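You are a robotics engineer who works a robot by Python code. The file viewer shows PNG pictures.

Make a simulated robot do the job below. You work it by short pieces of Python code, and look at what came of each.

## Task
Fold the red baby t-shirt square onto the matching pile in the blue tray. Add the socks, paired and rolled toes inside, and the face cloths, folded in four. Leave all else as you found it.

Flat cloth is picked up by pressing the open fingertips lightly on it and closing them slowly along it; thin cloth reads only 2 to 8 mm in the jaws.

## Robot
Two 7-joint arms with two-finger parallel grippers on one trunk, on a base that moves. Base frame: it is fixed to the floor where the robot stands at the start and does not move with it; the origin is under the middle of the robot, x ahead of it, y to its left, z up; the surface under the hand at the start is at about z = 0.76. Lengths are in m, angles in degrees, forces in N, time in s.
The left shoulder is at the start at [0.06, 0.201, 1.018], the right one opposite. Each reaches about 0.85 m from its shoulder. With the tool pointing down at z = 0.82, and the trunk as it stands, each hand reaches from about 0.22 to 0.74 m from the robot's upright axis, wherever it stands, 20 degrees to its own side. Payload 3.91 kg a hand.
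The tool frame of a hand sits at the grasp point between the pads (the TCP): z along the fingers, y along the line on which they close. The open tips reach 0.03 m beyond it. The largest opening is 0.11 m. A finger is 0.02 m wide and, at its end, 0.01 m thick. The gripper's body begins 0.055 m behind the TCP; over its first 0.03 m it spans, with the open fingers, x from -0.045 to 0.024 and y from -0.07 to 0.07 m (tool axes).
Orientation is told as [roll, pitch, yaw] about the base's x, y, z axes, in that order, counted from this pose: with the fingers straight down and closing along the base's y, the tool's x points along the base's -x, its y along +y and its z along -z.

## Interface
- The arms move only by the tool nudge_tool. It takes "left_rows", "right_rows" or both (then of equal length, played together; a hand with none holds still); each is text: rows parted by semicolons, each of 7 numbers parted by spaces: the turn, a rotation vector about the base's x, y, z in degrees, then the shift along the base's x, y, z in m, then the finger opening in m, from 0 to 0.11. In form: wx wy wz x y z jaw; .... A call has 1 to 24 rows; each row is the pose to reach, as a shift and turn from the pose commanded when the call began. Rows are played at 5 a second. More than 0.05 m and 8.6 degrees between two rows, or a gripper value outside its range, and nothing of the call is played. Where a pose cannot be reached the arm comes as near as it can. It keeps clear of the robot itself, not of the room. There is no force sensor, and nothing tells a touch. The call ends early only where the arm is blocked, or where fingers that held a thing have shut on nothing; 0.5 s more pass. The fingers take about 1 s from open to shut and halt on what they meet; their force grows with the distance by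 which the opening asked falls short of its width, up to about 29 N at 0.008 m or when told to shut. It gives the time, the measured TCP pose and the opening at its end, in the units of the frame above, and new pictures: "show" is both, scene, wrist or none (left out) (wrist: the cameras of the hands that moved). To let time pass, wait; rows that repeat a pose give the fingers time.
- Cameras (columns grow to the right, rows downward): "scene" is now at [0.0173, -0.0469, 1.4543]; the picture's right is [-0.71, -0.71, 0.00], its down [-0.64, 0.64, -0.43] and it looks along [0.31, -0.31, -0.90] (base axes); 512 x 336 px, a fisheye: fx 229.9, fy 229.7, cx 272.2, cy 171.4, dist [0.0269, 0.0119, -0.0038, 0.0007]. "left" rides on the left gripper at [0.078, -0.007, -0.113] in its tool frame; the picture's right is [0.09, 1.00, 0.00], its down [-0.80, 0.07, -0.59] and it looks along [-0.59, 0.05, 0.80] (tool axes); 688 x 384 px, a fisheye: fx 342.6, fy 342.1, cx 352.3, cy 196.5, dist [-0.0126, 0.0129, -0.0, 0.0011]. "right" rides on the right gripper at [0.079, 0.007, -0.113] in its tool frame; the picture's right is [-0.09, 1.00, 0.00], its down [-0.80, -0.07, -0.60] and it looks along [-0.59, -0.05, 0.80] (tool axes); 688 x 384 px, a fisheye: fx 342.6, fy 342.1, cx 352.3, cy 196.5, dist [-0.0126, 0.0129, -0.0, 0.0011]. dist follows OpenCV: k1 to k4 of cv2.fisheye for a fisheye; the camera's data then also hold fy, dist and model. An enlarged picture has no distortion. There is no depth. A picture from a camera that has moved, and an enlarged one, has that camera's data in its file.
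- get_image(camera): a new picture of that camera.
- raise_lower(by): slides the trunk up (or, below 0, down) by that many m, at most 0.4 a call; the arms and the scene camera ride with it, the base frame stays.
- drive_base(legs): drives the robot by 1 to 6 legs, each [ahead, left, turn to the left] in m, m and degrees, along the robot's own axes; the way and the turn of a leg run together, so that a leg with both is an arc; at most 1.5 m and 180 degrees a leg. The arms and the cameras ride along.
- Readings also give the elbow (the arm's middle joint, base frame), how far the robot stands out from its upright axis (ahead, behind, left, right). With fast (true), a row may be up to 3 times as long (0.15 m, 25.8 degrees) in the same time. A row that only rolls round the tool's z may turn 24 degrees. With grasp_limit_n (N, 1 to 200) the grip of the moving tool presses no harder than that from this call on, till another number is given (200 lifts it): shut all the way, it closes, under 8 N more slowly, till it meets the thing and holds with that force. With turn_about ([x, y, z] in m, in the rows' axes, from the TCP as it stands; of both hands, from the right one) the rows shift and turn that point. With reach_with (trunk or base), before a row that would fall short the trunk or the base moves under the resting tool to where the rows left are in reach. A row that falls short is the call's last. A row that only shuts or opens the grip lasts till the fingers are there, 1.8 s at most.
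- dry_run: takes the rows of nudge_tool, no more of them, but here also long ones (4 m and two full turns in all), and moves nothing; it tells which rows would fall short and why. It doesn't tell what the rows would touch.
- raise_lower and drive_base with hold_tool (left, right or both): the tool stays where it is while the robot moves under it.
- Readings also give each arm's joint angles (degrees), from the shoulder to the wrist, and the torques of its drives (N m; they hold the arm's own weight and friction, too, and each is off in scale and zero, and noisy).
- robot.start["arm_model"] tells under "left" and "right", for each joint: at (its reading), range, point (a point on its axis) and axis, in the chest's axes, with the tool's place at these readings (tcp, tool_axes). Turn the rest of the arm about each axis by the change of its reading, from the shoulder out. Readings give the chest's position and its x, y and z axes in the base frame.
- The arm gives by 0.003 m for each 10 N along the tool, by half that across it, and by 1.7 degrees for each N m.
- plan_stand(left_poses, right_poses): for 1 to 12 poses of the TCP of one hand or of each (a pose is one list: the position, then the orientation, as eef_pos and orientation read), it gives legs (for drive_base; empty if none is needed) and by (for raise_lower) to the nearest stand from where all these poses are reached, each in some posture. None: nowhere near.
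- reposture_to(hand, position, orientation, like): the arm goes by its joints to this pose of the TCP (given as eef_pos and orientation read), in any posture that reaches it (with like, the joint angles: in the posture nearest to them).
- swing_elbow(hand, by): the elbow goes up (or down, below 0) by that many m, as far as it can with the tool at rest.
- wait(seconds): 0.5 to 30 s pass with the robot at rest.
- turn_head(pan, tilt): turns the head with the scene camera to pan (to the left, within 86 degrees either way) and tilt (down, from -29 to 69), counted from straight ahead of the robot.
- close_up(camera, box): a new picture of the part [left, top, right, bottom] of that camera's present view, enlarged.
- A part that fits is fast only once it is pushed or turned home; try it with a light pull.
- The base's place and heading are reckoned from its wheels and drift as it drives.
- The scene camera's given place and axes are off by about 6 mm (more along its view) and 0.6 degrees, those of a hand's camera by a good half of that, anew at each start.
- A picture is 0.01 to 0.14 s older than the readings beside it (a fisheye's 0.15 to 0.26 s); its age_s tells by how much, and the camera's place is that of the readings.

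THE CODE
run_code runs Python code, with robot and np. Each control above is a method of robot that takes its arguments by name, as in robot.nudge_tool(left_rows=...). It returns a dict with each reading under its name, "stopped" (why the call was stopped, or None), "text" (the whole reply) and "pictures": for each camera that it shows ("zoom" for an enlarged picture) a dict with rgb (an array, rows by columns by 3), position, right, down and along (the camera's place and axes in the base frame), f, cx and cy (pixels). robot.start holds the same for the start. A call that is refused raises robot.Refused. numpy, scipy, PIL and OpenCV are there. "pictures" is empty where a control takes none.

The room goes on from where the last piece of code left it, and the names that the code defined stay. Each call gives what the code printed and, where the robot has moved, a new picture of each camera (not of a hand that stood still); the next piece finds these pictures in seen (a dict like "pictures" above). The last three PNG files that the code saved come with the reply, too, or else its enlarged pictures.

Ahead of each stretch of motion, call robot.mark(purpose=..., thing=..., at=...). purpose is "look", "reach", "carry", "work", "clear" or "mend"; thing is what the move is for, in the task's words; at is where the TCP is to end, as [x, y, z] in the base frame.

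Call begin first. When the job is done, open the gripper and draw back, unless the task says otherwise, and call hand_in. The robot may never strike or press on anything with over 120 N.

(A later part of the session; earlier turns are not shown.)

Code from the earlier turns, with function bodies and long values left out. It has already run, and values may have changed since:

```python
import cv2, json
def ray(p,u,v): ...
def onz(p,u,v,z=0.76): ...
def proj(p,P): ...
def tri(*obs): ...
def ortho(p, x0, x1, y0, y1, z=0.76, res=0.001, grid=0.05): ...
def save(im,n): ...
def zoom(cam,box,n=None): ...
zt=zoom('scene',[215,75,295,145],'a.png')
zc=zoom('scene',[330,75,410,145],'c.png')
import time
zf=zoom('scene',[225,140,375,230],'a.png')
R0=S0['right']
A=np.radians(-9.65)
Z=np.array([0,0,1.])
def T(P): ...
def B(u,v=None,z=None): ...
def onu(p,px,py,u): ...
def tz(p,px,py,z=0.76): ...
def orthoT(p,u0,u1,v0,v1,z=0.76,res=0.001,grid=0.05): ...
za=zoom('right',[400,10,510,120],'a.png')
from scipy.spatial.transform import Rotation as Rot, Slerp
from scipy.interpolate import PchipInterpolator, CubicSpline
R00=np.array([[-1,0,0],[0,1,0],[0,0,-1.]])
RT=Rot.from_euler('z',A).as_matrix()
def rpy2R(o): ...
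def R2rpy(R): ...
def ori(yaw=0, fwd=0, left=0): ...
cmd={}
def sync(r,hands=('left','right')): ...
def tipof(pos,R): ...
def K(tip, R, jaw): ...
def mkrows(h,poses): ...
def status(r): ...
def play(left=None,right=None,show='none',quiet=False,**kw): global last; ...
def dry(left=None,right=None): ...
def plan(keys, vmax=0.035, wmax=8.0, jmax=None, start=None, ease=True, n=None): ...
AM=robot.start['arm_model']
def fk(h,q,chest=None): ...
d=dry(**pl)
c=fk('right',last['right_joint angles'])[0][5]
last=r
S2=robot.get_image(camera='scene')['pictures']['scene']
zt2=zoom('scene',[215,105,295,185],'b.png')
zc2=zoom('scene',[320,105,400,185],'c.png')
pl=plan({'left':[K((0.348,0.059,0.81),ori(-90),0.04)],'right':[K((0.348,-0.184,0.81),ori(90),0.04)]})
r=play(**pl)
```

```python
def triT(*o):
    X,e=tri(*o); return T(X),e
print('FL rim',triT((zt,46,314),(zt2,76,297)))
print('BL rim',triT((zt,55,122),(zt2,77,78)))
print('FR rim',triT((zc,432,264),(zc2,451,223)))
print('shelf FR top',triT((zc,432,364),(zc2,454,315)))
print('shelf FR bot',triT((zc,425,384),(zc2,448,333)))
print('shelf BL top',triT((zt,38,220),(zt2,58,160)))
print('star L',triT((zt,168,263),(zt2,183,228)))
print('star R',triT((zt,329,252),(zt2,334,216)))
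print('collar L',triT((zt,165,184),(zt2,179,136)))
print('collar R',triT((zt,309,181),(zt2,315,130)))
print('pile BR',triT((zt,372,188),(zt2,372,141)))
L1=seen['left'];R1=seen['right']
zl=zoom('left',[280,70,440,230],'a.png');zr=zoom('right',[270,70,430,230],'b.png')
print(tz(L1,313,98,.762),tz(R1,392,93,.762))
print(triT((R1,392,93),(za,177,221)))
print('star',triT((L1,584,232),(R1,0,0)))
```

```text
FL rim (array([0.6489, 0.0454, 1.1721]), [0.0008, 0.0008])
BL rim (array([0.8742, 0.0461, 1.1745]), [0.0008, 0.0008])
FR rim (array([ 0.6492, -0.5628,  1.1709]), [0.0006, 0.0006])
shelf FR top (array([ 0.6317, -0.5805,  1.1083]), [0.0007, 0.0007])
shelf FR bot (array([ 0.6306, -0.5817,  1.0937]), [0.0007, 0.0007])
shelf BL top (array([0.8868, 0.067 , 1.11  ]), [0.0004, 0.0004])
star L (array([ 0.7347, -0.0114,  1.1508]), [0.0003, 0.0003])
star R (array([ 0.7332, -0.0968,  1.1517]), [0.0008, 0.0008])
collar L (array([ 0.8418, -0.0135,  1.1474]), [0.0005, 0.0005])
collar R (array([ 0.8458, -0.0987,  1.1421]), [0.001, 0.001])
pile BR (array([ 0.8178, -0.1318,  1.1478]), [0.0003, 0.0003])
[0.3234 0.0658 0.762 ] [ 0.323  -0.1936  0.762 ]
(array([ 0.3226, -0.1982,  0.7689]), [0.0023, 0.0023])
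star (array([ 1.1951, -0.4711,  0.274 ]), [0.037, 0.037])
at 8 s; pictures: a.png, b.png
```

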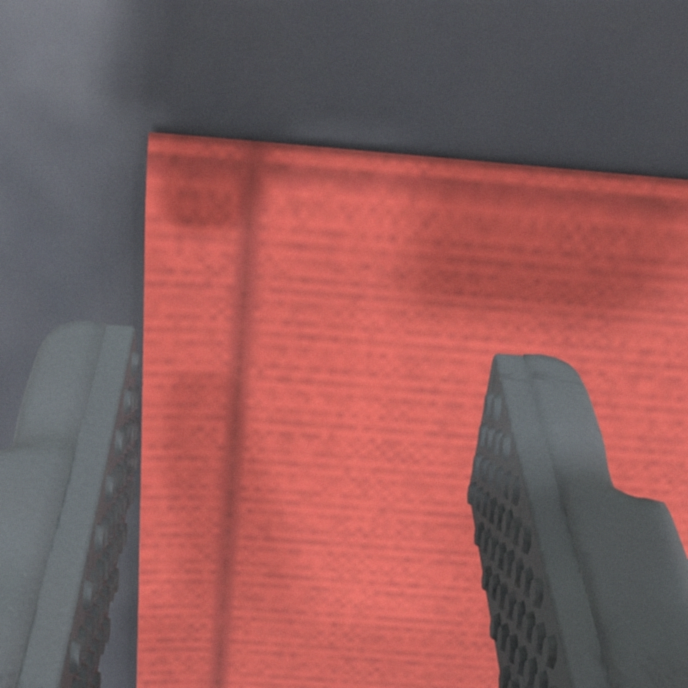

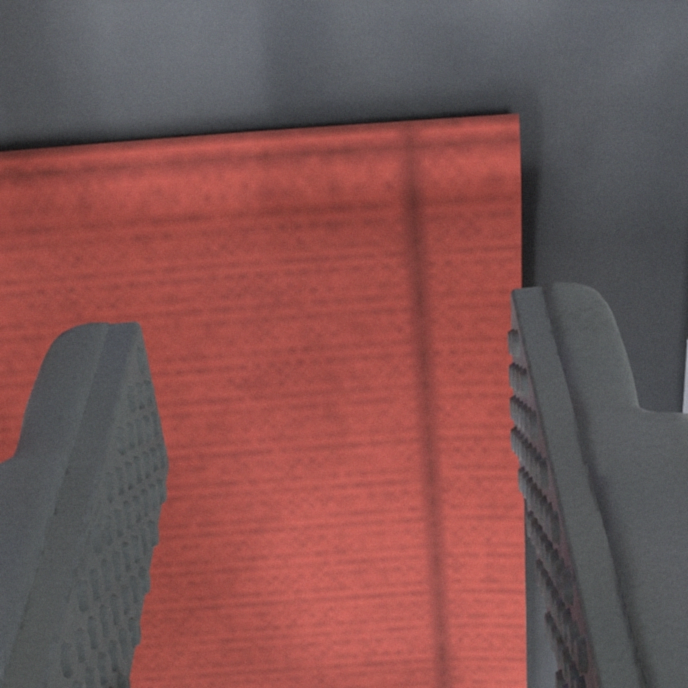

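```python
def tq(r): 
    for h in ('left','right'): print(h,r[h+'_joint torques'])
tq(last)
pl=plan({'left':[K((0.351,0.057,0.775),ori(-90),0.04),K((0.351,0.057,0.7595),ori(-90),0.04)],'right':[K((0.351,-0.186,0.775),ori(90),0.04),K((0.351,-0.186,0.7595),ori(90),0.04)]},vmax=[0.018,0.007])
r=play(**pl); tq(r)
zl=zoom('left',[280,100,440,260],'a.png');zr=zoom('right',[270,100,430,260],'b.png')
```

```text
left [-3.31, -15.36, 2.29, -0.95, -0.15, 0.15, 0.0]
right [-3.37, -17.37, 1.31, 0.17, -0.05, 0.04, 0.0]
t=9.5 stopped=None
 left tip [0.3498 0.0573 0.7623] err [-1.1  0.4  2.8] rot 0.4 gap 0.0400 elbow [0.32 0.16 1.29] q [-28  71  -2 108 -56  19 -17]
 right tip [ 0.3495 -0.1847  0.7625] err [-1.5  1.2  3. ] rot 0.3 gap 0.0400 elbow [ 0.38 -0.27  1.3 ] q [  15   55   -4  127 -117   17   20]
left [-2.64, -14.69, 0.81, -0.35, -0.21, 0.36, -0.15]
right [-3.44, -15.86, 1.86, 0.26, 0.09, -0.28, -0.05]
at 9 s; pictures: scene, right, left, a.png, b.png
```

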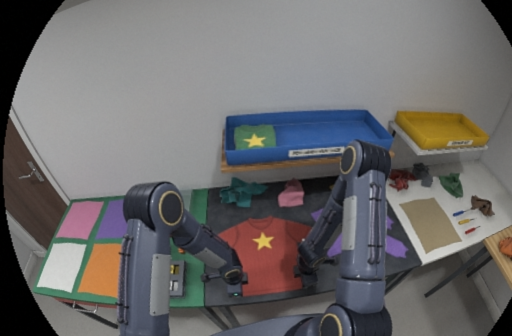

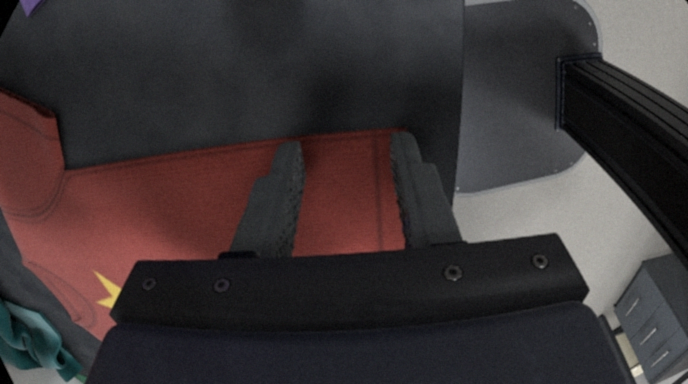

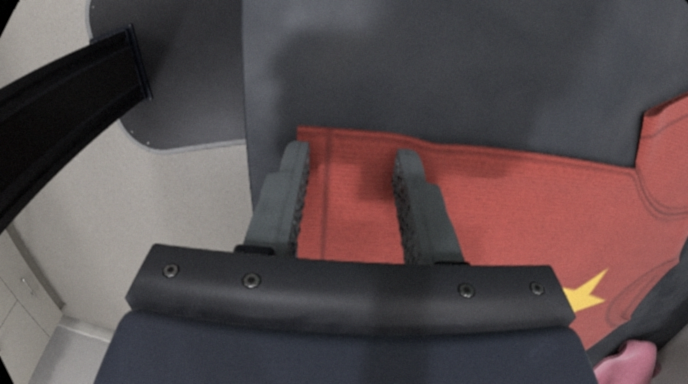

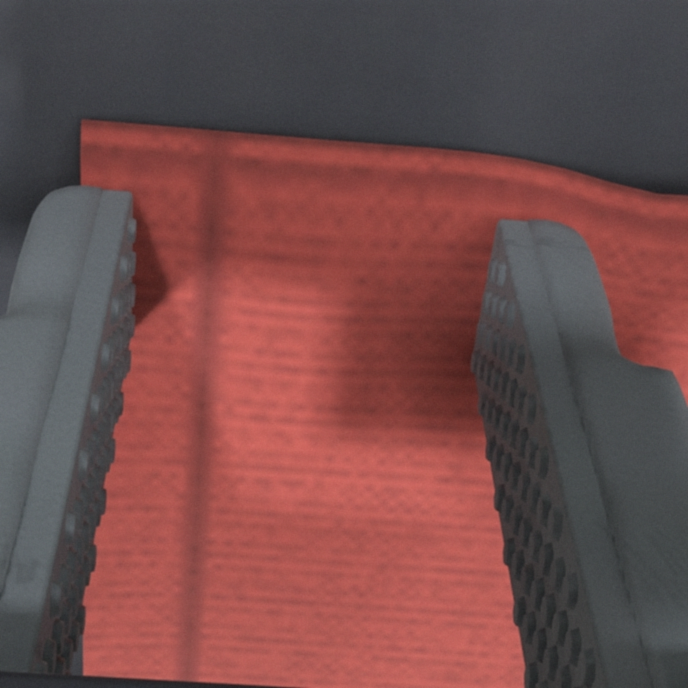

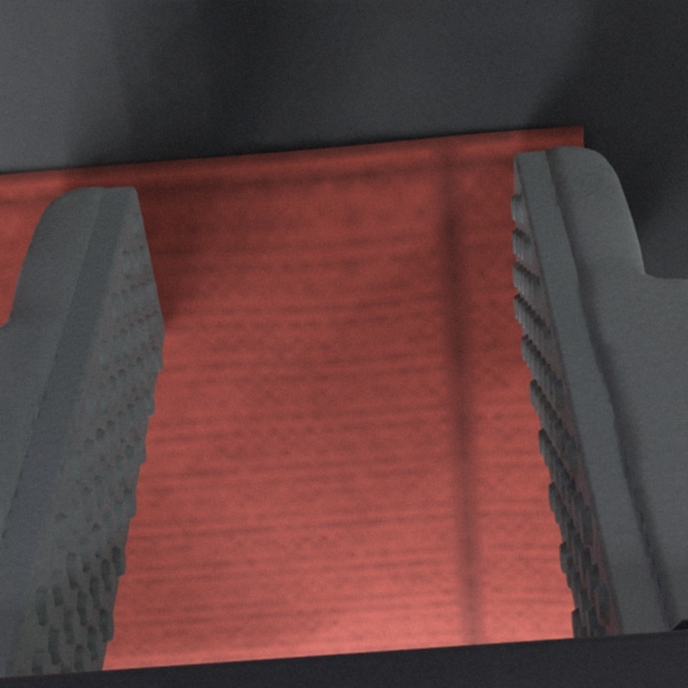

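```python
def closing(h,step=0.006,to=0.0,dz=0):
    p,R,j=cmd[h]; js=list(np.arange(j-step,to+0.004,-step))+[to,to]
    return [[p+Z*dz*(i+1)/len(js),R,x] for i,x in enumerate(js)]
t0=time.time()
r=play(left=closing('left'),right=closing('right'))
zl=zoom('left',[280,100,440,260],'a.png');zr=zoom('right',[270,100,430,260],'b.png')
print(time.time()-t0)
```

```text
t=17.0 stopped=None
 left tip [0.35   0.0572 0.7625] err [-0.9  0.4  3. ] rot 0.4 gap 0.0040 elbow [0.32 0.16 1.29] q [-28  71  -2 108 -57  19 -17]
 right tip [ 0.349  -0.1844  0.7627] err [-2.   1.4  3.2] rot 0.4 gap 0.0036 elbow [ 0.38 -0.28  1.3 ] q [  15   55   -4  127 -117   18   20]
48.636406898498535
at 17 s; pictures: scene, right, left, a.png, b.png
```

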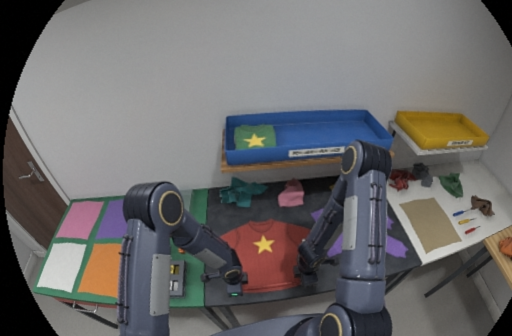

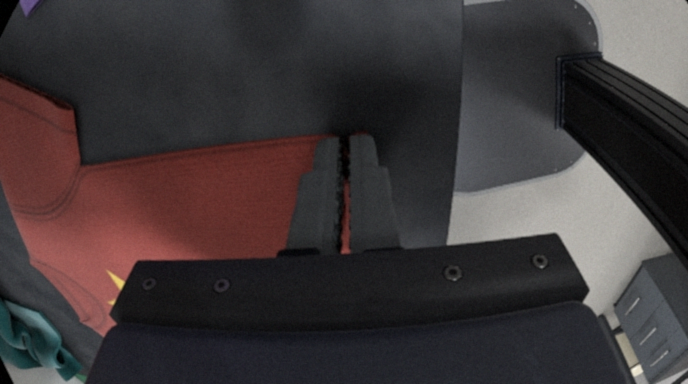

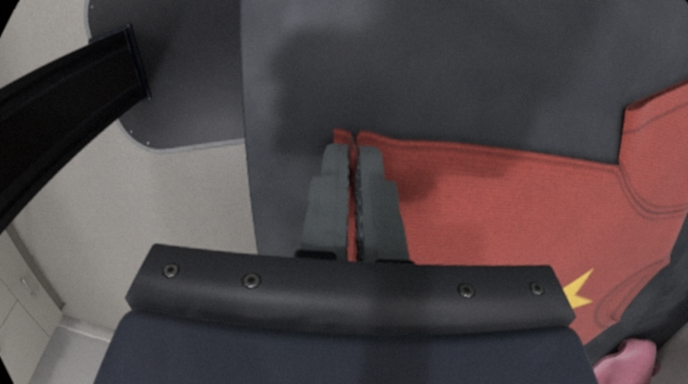

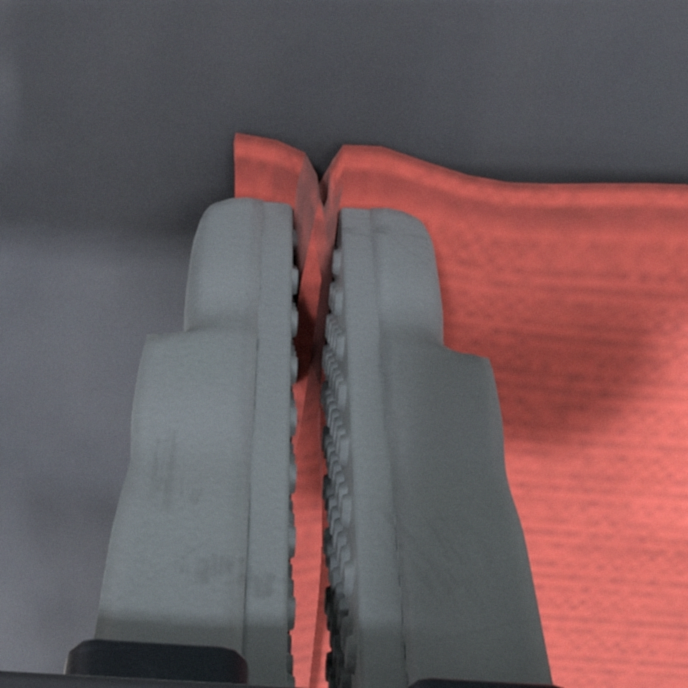

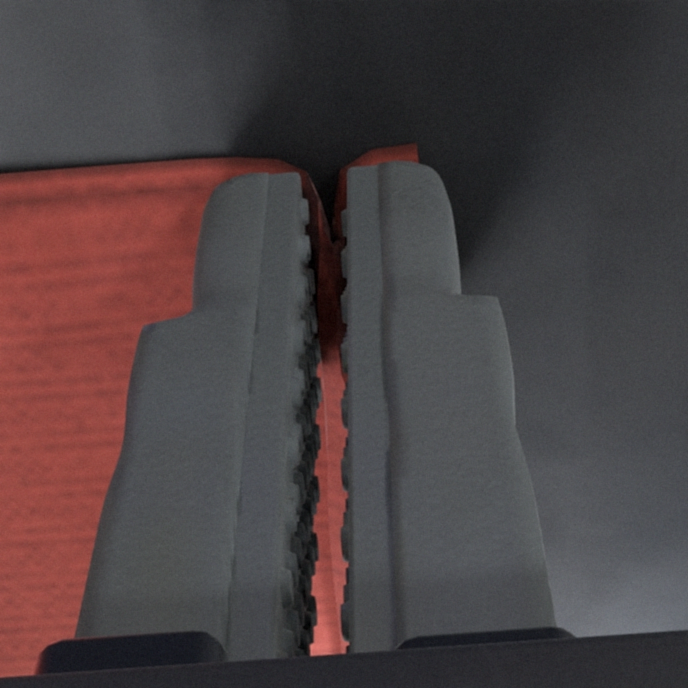

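```python
robot.mark(purpose='work',thing='red baby t-shirt: turn it face down',at=B(0.64,0.057,0.80).tolist())
def both(keys,vl=0.057,vr=-0.186,yl=-90,yr=90,**kw):
    return plan({'left':[K((u,vl,z),ori(yl,f),j) for u,z,f,j in keys],'right':[K((u,vr,z),ori(yr,f),j) for u,z,f,j in keys]},**kw)
pl=both([(0.355,0.80,0,0),(0.36,0.95,0,0),(0.335,1.088,0,0)],vmax=[0.02,0.03,0.025])
dry(**pl)
r=play(**pl)
zz=zoom('scene',[190,190,350,336],'a.png')
```

```text
every row is in reach
t=20.5 stopped=None
 left tip [0.3341 0.0574 1.0891] err [-0.8  0.5  1.1] rot 0.4 gap 0.0038 elbow [0.15 0.28 1.44] q [-22  26  25 106 -26  68 -39]
 right tip [ 0.3335 -0.1848  1.0895] err [-1.4  1.3  1.5] rot 0.2 gap 0.0036 elbow [ 0.07 -0.3   1.46] q [ 12  -6  18 124 -20  65 -66]
at 21 s; pictures: scene, right, left, a.png
```

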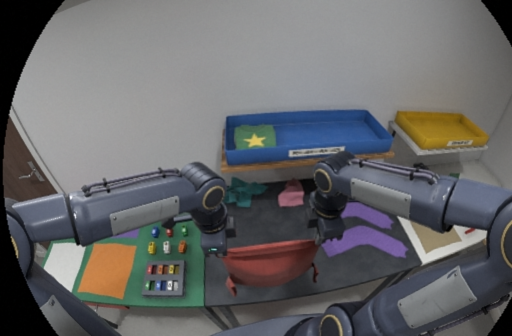

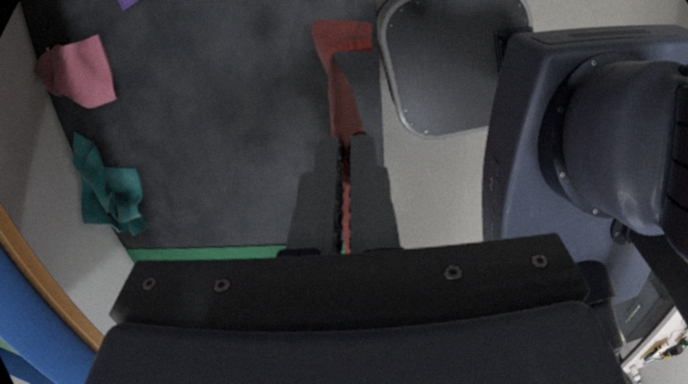

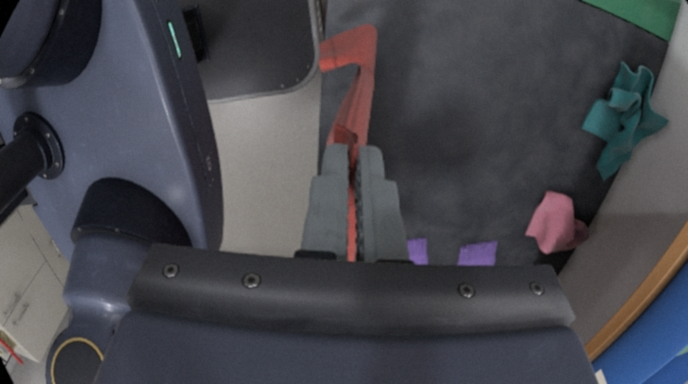

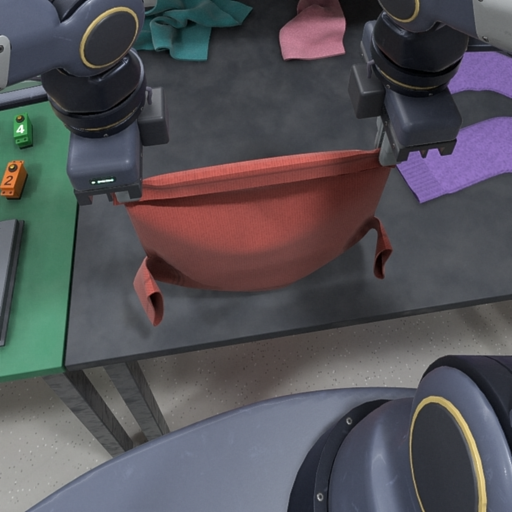

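```python
pl=both([(0.308,1.075,0,0),(0.315,1.045,0,0),(0.365,1.01,0,0),(0.43,0.96,0,0),(0.52,0.88,0,0)],vmax=[0.015,0.015,0.02,0.025,0.025])
dry(**pl)
r=play(**pl)
zz=zoom('scene',[190,190,350,336],'a.png')
for h in ('left','right'): print(T(fk(h,r[h+'_joint angles'])[0][[3,5]]))
```

```text
every row is in reach
t=26.9 stopped=None
 left tip [0.5186 0.0577 0.8804] err [-1.2  0.8  0.4] rot 0.4 gap 0.0038 elbow [0.32 0.23 1.29] q [-15  66  15  76 -40  55 -49]
 right tip [ 0.5185 -0.1846  0.8806] err [-1.4  1.4  0.6] rot 0.2 gap 0.0036 elbow [ 0.34 -0.3   1.35] q [ 17  43  10  99 -42  43 -58]
[[0.3259 0.2292 1.2941]
 [0.5184 0.0596 1.1167]]
[[ 0.3381 -0.2961  1.3455]
 [ 0.5177 -0.1834  1.1167]]
at 27 s; pictures: scene, right, left, a.png
```

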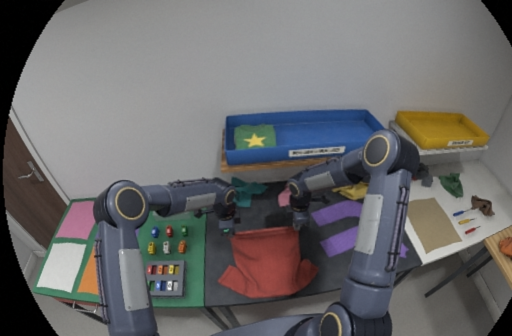

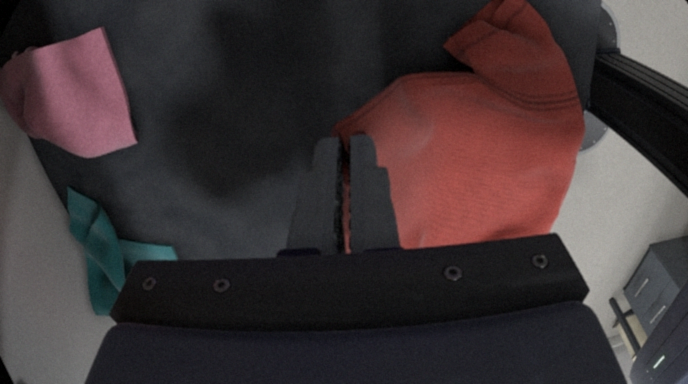

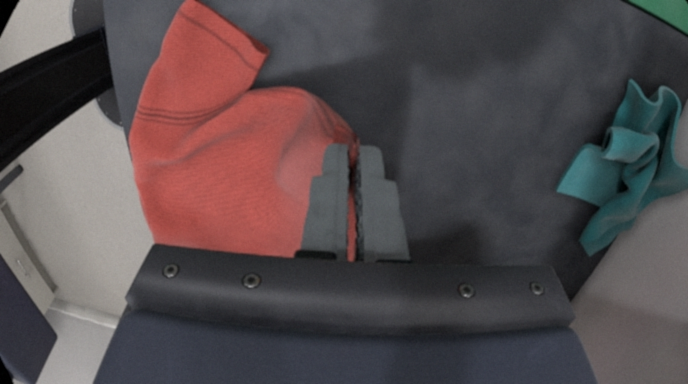

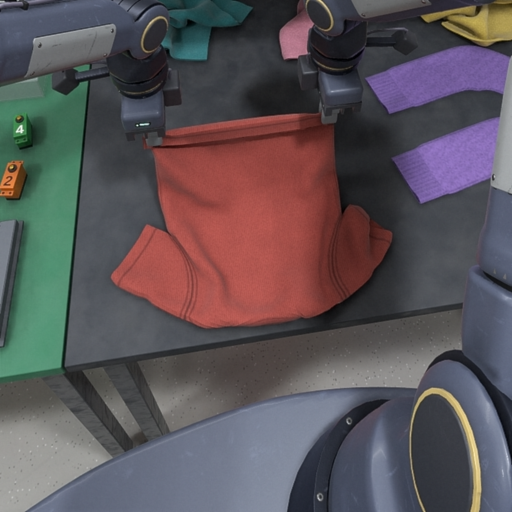

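```python
zz=zoom('scene',[210,235,325,315],'a.png')
save(orthoT(zz,0.25,0.6,-0.32,0.2,z=0.763,res=0.0006),'b.png')
zl=zoom('left',[90,60,250,250],'c.png')
```

```text
at 27 s; pictures: a.png, b.png, c.png
```

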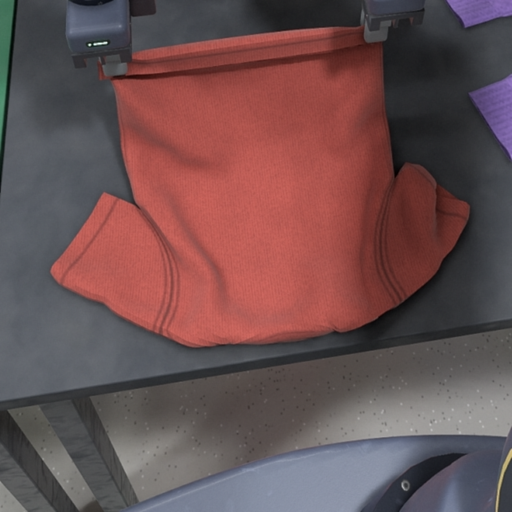

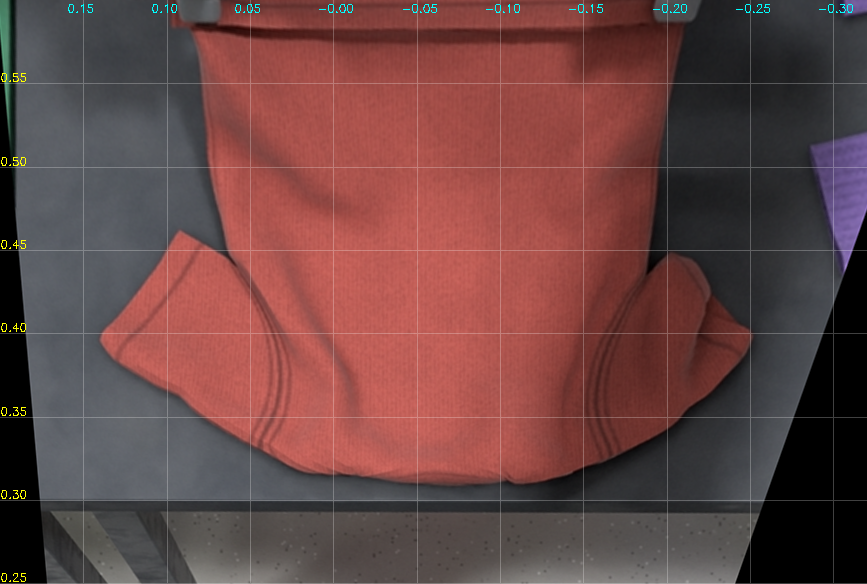

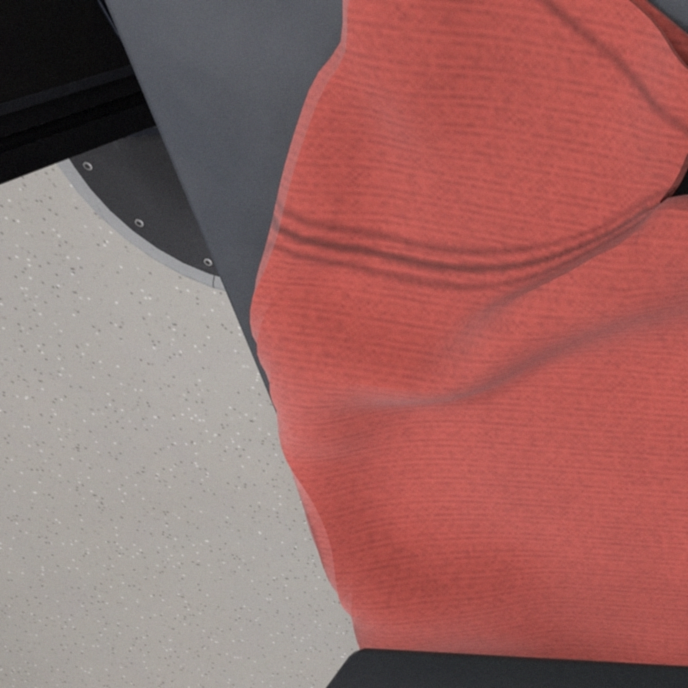

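```python
pl=both([(0.575,0.82,5,0),(0.605,0.785,8,0),(0.632,0.770,10,0)],vmax=[0.025,0.018,0.012])
r=play(**pl)
zz=zoom('scene',[210,205,325,315],'a.png')
save(orthoT(zz,0.25,0.7,-0.32,0.2,z=0.763,res=0.0006),'b.png')
for h in ('left','right'): print(T(fk(h,r[h+'_joint angles'])[0][[3,5]]))
```

```text
t=29.3 stopped=None
 left tip [0.631  0.0574 0.7705] err [-0.9  0.4  0.6] rot 0.3 gap 0.0038 elbow [0.36 0.19 1.17] q [-14  89  12  46 -45  49 -56]
 right tip [ 0.6307 -0.1847  0.7706] err [-1.3  1.3  0.7] rot 0.1 gap 0.0036 elbow [ 0.4  -0.27  1.24] q [ 17  65   6  76 -48  32 -58]
[[0.363  0.1897 1.1728]
 [0.5894 0.0584 1.003 ]]
[[ 0.4059 -0.2708  1.2405]
 [ 0.5889 -0.1841  1.0032]]
at 29 s; pictures: scene, right, left, a.png, b.png
```

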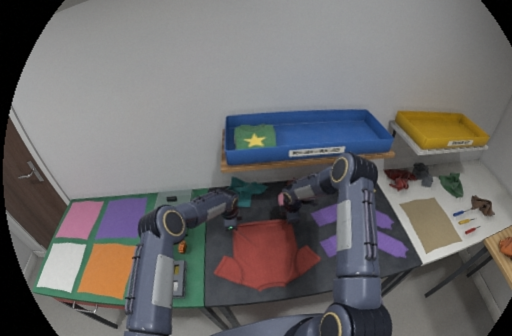

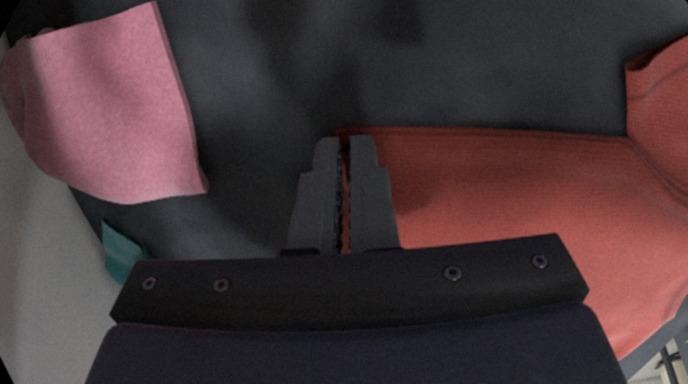

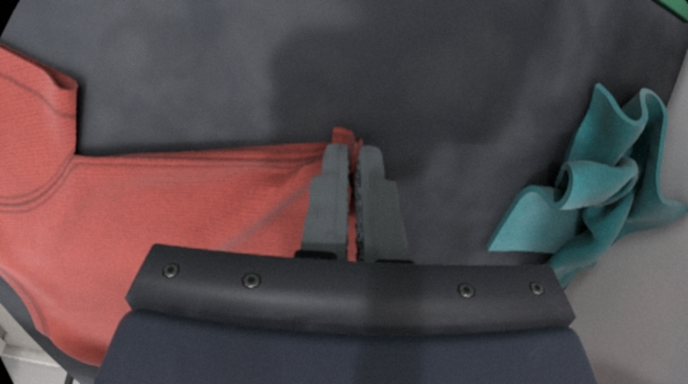

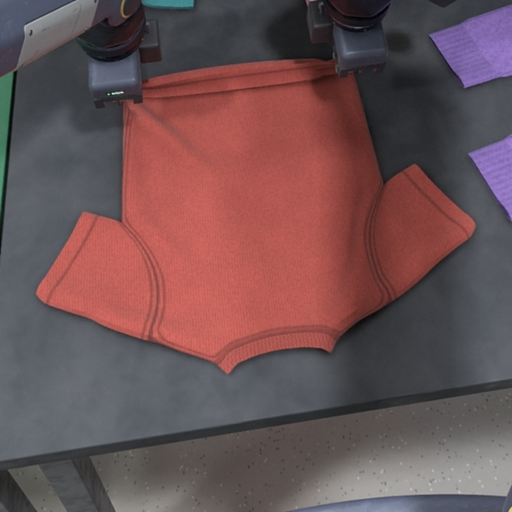

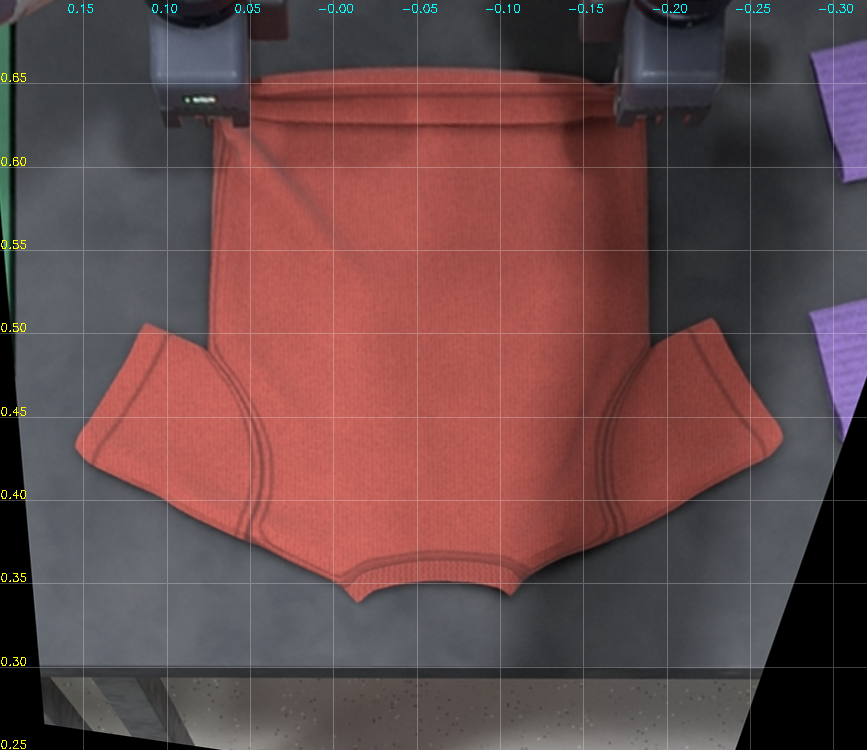

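```python
robot.mark(purpose='clear',thing='red baby t-shirt',at=B(0.645,0.057,0.82).tolist())
pl=both([(0.637,0.771,11,0.02),(0.648,0.773,14,0.04),(0.655,0.778,17,0.045),(0.655,0.795,18,0.045)],vmax=0.008,ease=False)
r=play(**pl)
zz=zoom('scene',[210,205,325,315],'a.png')
save(orthoT(zz,0.25,0.75,-0.32,0.2,z=0.763,res=0.0006),'b.png')
```

```text
t=31.6 stopped=None
 left tip [0.6536 0.0575 0.7952] err [-1.4  0.5  0.2] rot 0.1 gap 0.0452 elbow [0.36 0.19 1.2 ] q [-16  85   8  52 -48  40 -50]
 right tip [ 0.6541 -0.1846  0.7965] err [-1.   1.4  1.5] rot 0.2 gap 0.0450 elbow [ 0.4  -0.26  1.26] q [ 14  62   1  80 -51  23 -52]
at 32 s; pictures: scene, right, left, a.png, b.png
```

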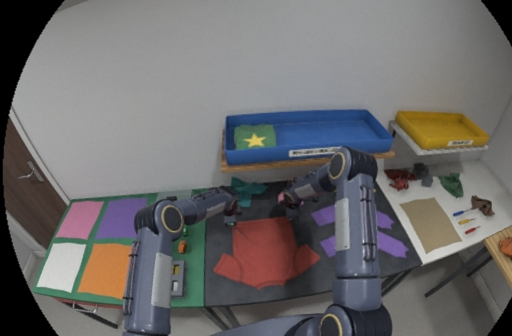

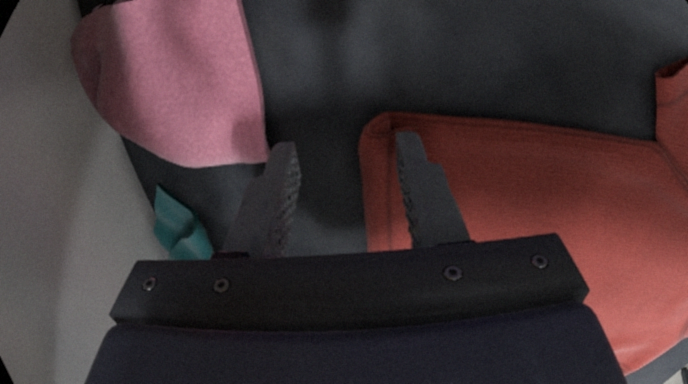

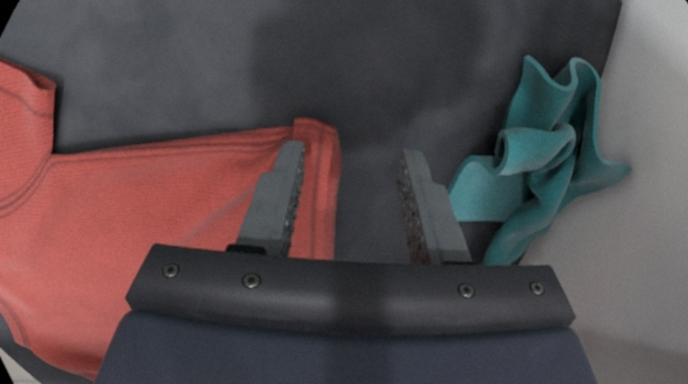

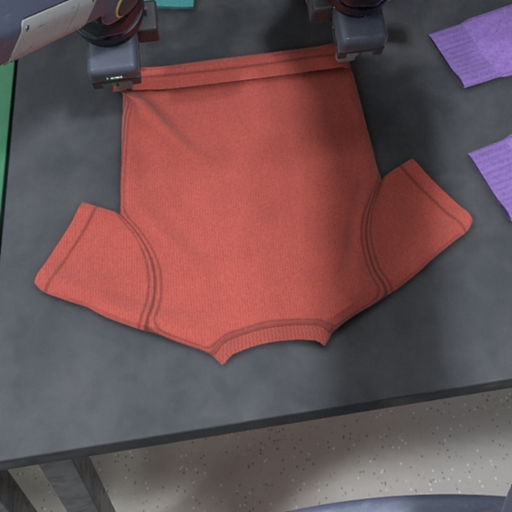

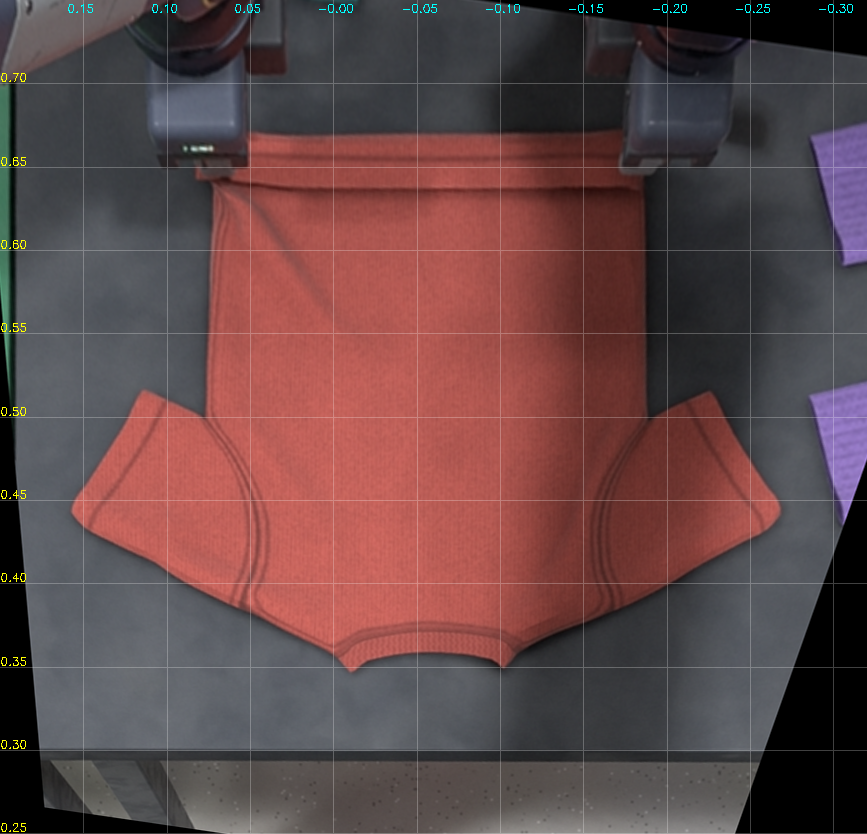

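```python
zl=zoom('left',[250,90,390,230],'a.png');zr=zoom('right',[320,80,460,220],'b.png')
zs_=zoom('scene',[225,205,300,250],'c.png')
```

```text
at 32 s; pictures: a.png, b.png, c.png
```

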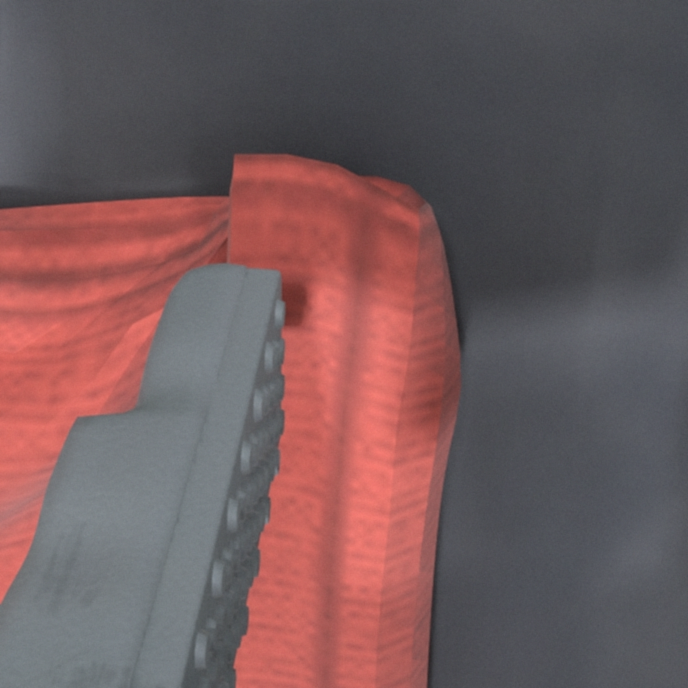

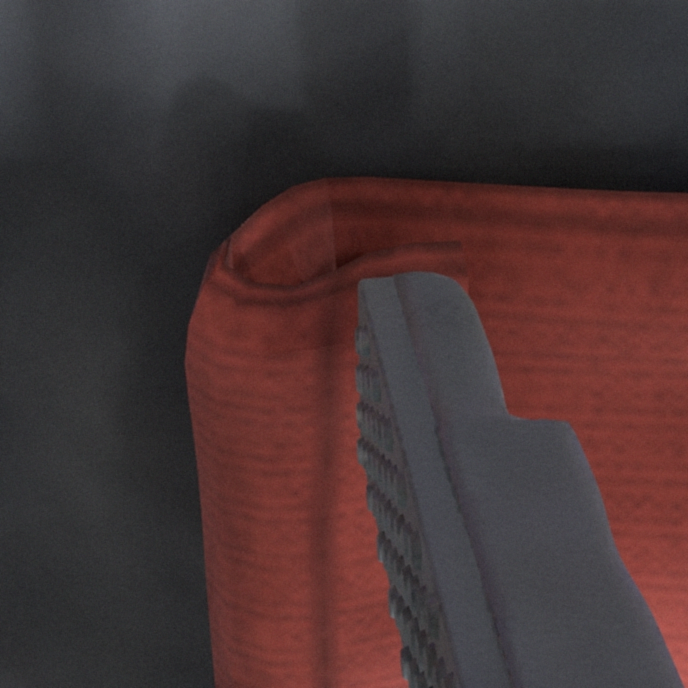

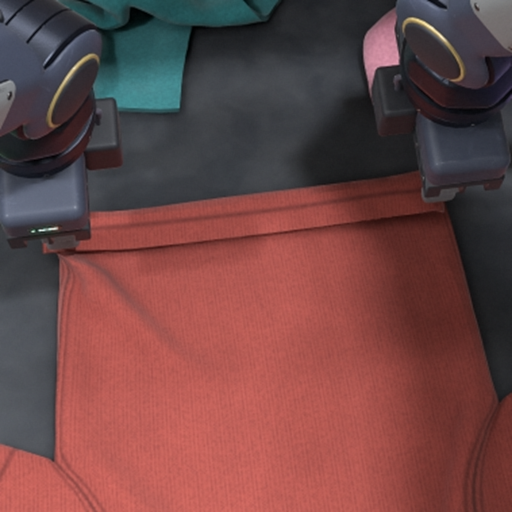

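```python
print(tz(zl,232,160,.772),tz(zl,445,400,.768),tz(zr,465,245,.772),tz(zr,190,360,.768))
robot.mark(purpose='mend',thing='red baby t-shirt: smooth out the hem',at=B(0.69,0.035,0.80).tolist())
pl=both([(0.638,0.790,22,0.03),(0.634,0.7745,25,0.03),(0.665,0.7745,25,0.03),(0.698,0.7745,25,0.03),(0.703,0.79,26,0.03)],vl=0.035,vr=-0.163,vmax=[0.015,0.008,0.009,0.009,0.01])
dry(**pl)
r=play(**pl)
zz=zoom('scene',[210,195,325,305],'a.png')
save(orthoT(zz,0.25,0.75,-0.32,0.2,z=0.763,res=0.0006),'b.png')
```

```text
[0.6304 0.0647 0.772 ] [0.6574 0.0294 0.768 ] [ 0.6269 -0.189   0.772 ] [ 0.6608 -0.1698  0.768 ]
every row is in reach
t=34.9 stopped=None
 left tip [0.7029 0.0351 0.7903] err [0.  0.  0.3] rot 0.4 gap 0.0300 elbow [0.36 0.16 1.16] q [-19  92   7  39 -50  38 -50]
 right tip [ 0.702  -0.1616  0.7912] err [-1.   1.3  1.2] rot 0.3 gap 0.0300 elbow [ 0.41 -0.23  1.25] q [  9  67  -4  73 -57  17 -43]
at 35 s; pictures: scene, right, left, a.png, b.png
```

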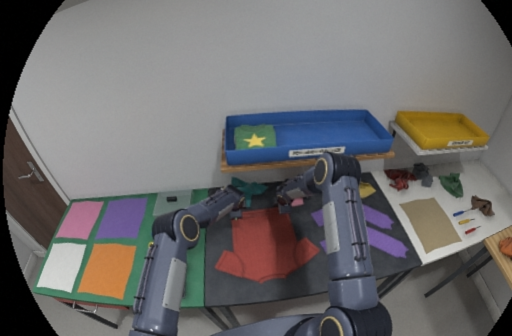

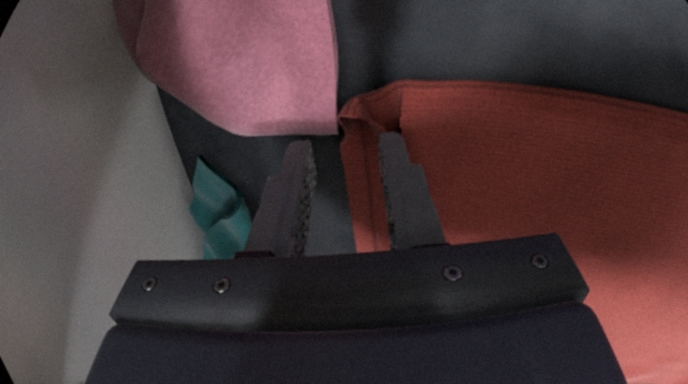

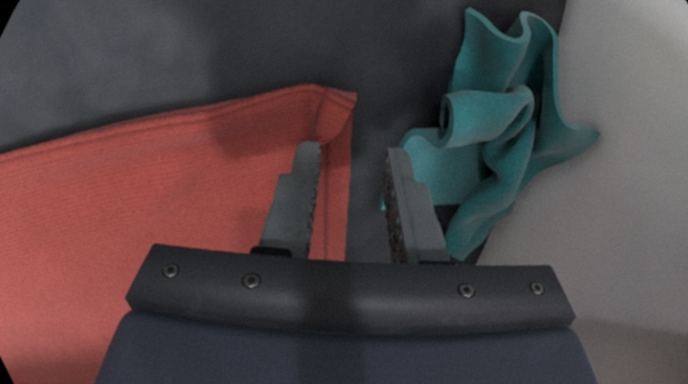

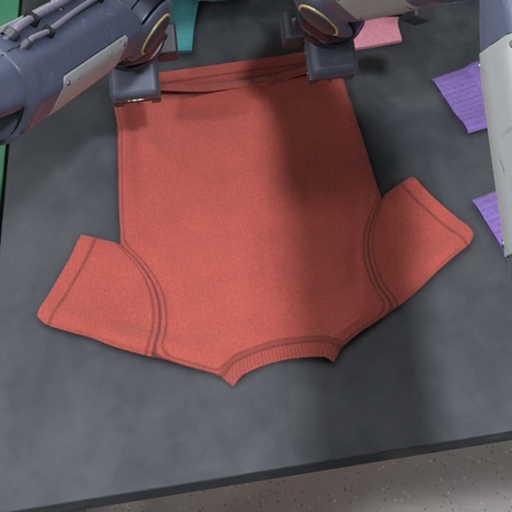

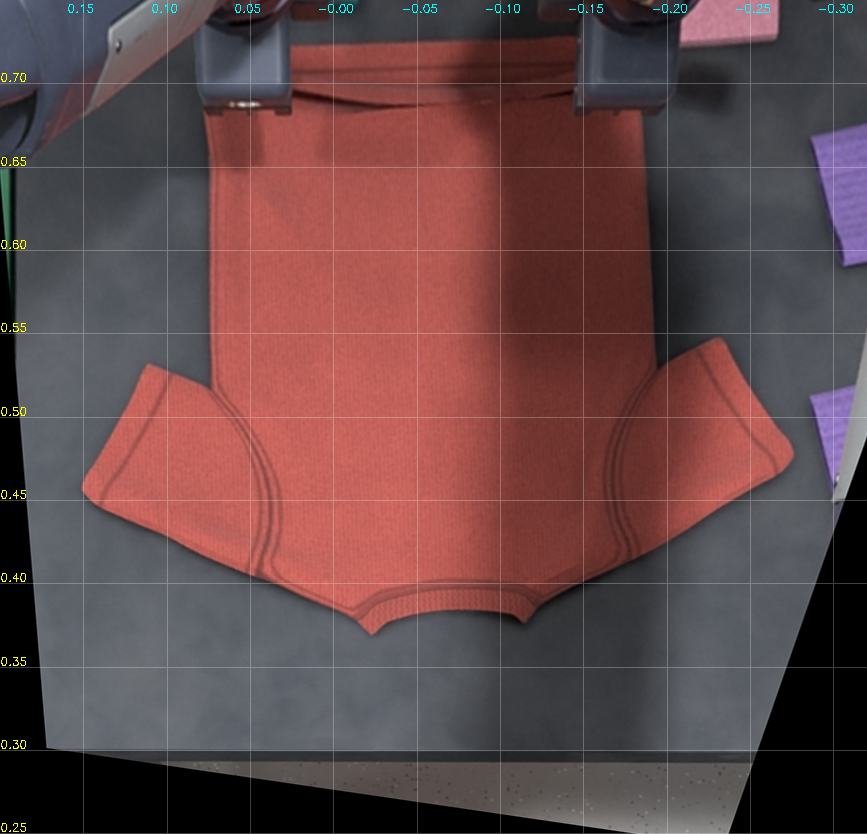

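```python
zl=zoom('left',[250,70,410,230],'a.png');zr=zoom('right',[300,60,460,220],'b.png')
zs_=zoom('scene',[225,195,300,240],'c.png')
```

```text
at 35 s; pictures: a.png, b.png, c.png
```

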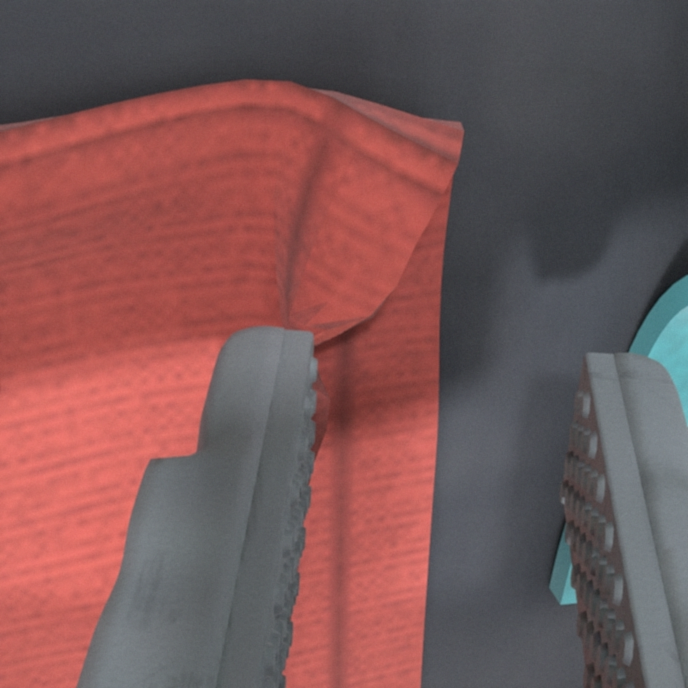

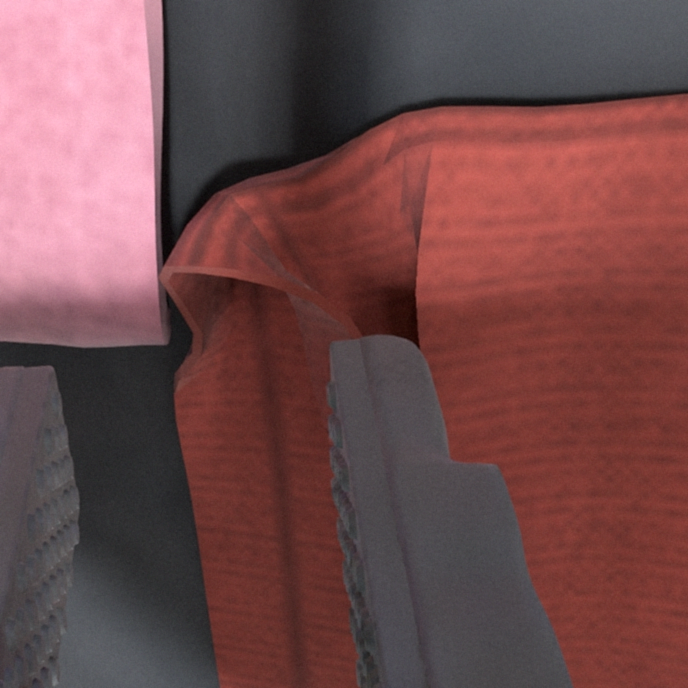

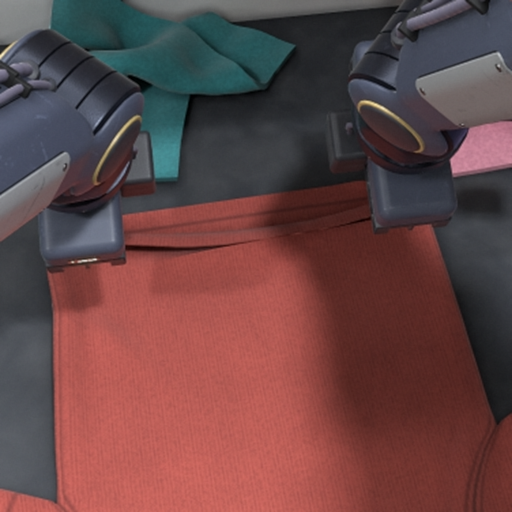

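```python
L2=seen['left'];R2=seen['right']
for uv in [(0,154),(100,132),(200,108),(305,84),(356,93)]: print('L',tz(L2,*uv,.764))
for uv in [(687,114),(600,98),(500,85),(410,80),(338,122)]: print('R',tz(R2,*uv,.764))
for n,uv in dict(ltip=(38,316),llow=(81,235),lpit=(120,243),lside=(118,150),lside2=(116,108),rtip=(473,235),rlow=(413,177),rpit=(381,196),rside=(360,125),colL=(234,385),colR=(335,362)).items(): print(n,tz(zz,*uv,.764))
print('table edge',tz(zz,30,508),tz(zz,500,434))
print('pink corner',tz(R2,337,134,.763),tz(R2,329,0,.763))
print('teal corner',tz(L2,382,209,.762),tz(zs_,178,181,.762))
for z in (1.14,1.147): print('pile',tz(zt2,133,165,z),tz(zt2,143,285,z),tz(zt2,376,150,z),tz(zt2,389,215,z),tz(zt2,392,268,z))
```

```text
L [0.5303 0.0551 0.764 ]
L [0.5874 0.053  0.764 ]
L [0.6368 0.0551 0.764 ]
L [0.6878 0.0605 0.764 ]
L [0.7162 0.0535 0.764 ]
R [ 0.5473 -0.1994  0.764 ]
R [ 0.5926 -0.1961  0.764 ]
R [ 0.6392 -0.1933  0.764 ]
R [ 0.6819 -0.1904  0.764 ]
R [ 0.7244 -0.1625  0.764 ]
ltip [0.4553 0.1497 0.764 ]
llow [0.5307 0.1114 0.764 ]
lpit [0.5166 0.0731 0.764 ]
lside [0.6236 0.0736 0.764 ]
lside2 [0.6786 0.0751 0.764 ]
rtip [ 0.4745 -0.275   0.764 ]
rlow [ 0.5461 -0.2323  0.764 ]
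rpit [ 0.5295 -0.1941  0.764 ]
rside [ 0.6172 -0.1909  0.764 ]
colL [ 0.369  -0.0241  0.764 ]
colR [ 0.3752 -0.1158  0.764 ]
table edge [0.3013 0.1489 0.76  ] [ 0.2987 -0.2442  0.76  ]
pink corner [ 0.7266 -0.1542  0.763 ] [ 0.7219 -0.2306  0.763 ]
teal corner [ 0.7468 -0.0338  0.762 ] [ 0.7472 -0.0146  0.762 ]
pile [0.824  0.0157 1.14  ] [0.6985 0.013  1.14  ] [ 0.8197 -0.1349  1.14  ] [ 0.7469 -0.1317  1.14  ] [ 0.6944 -0.1251  1.14  ]
pile [0.8124 0.0152 1.147 ] [0.6888 0.0125 1.147 ] [ 0.8082 -0.1331  1.147 ] [ 0.7365 -0.13    1.147 ] [ 0.6848 -0.1235  1.147 ]
at 35 s; pictures: none, as the robot has not moved
```

```python
def tool(h,r=None):
    r=r or last; return np.array(r[h+'_eef_pos']),rpy2R(r[h+'_orientation'])
def drawtips(p,h,im=None):
    im=(p['rgb'] if im is None else im).copy(); P,R=tool(h); g=last[h+'_finger_gap']/2
    for s in (-1,1):
        for x in (-.01,.01):
            uv=proj(p,P+R@np.array([x,s*g,.03])); cv2.circle(im,tuple(int(round(a)) for a in uv),3,(0,255,0),-1)
            print(h,s,x,uv.round(1))
    return im
zl=zoom('left',[290,120,430,260]);zr=zoom('right',[270,110,410,250])
save(drawtips(zl,'left'),'a.png');save(drawtips(zr,'right'),'b.png')
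print(zl['f'],zr['f'])
```

```text
left -1 -0.01 [147.  228.1]
left -1 0.01 [153.4  47.7]
left 1 -0.01 [438.4 250.1]
left 1 0.01 [466.9  73.2]
right -1 -0.01 [273.6 311.2]
right -1 0.01 [245.5 136.4]
right 1 -0.01 [562.9 289.7]
right 1 0.01 [556.6 111.4]
1626.1 1619.3
at 35 s; pictures: a.png, b.png
```

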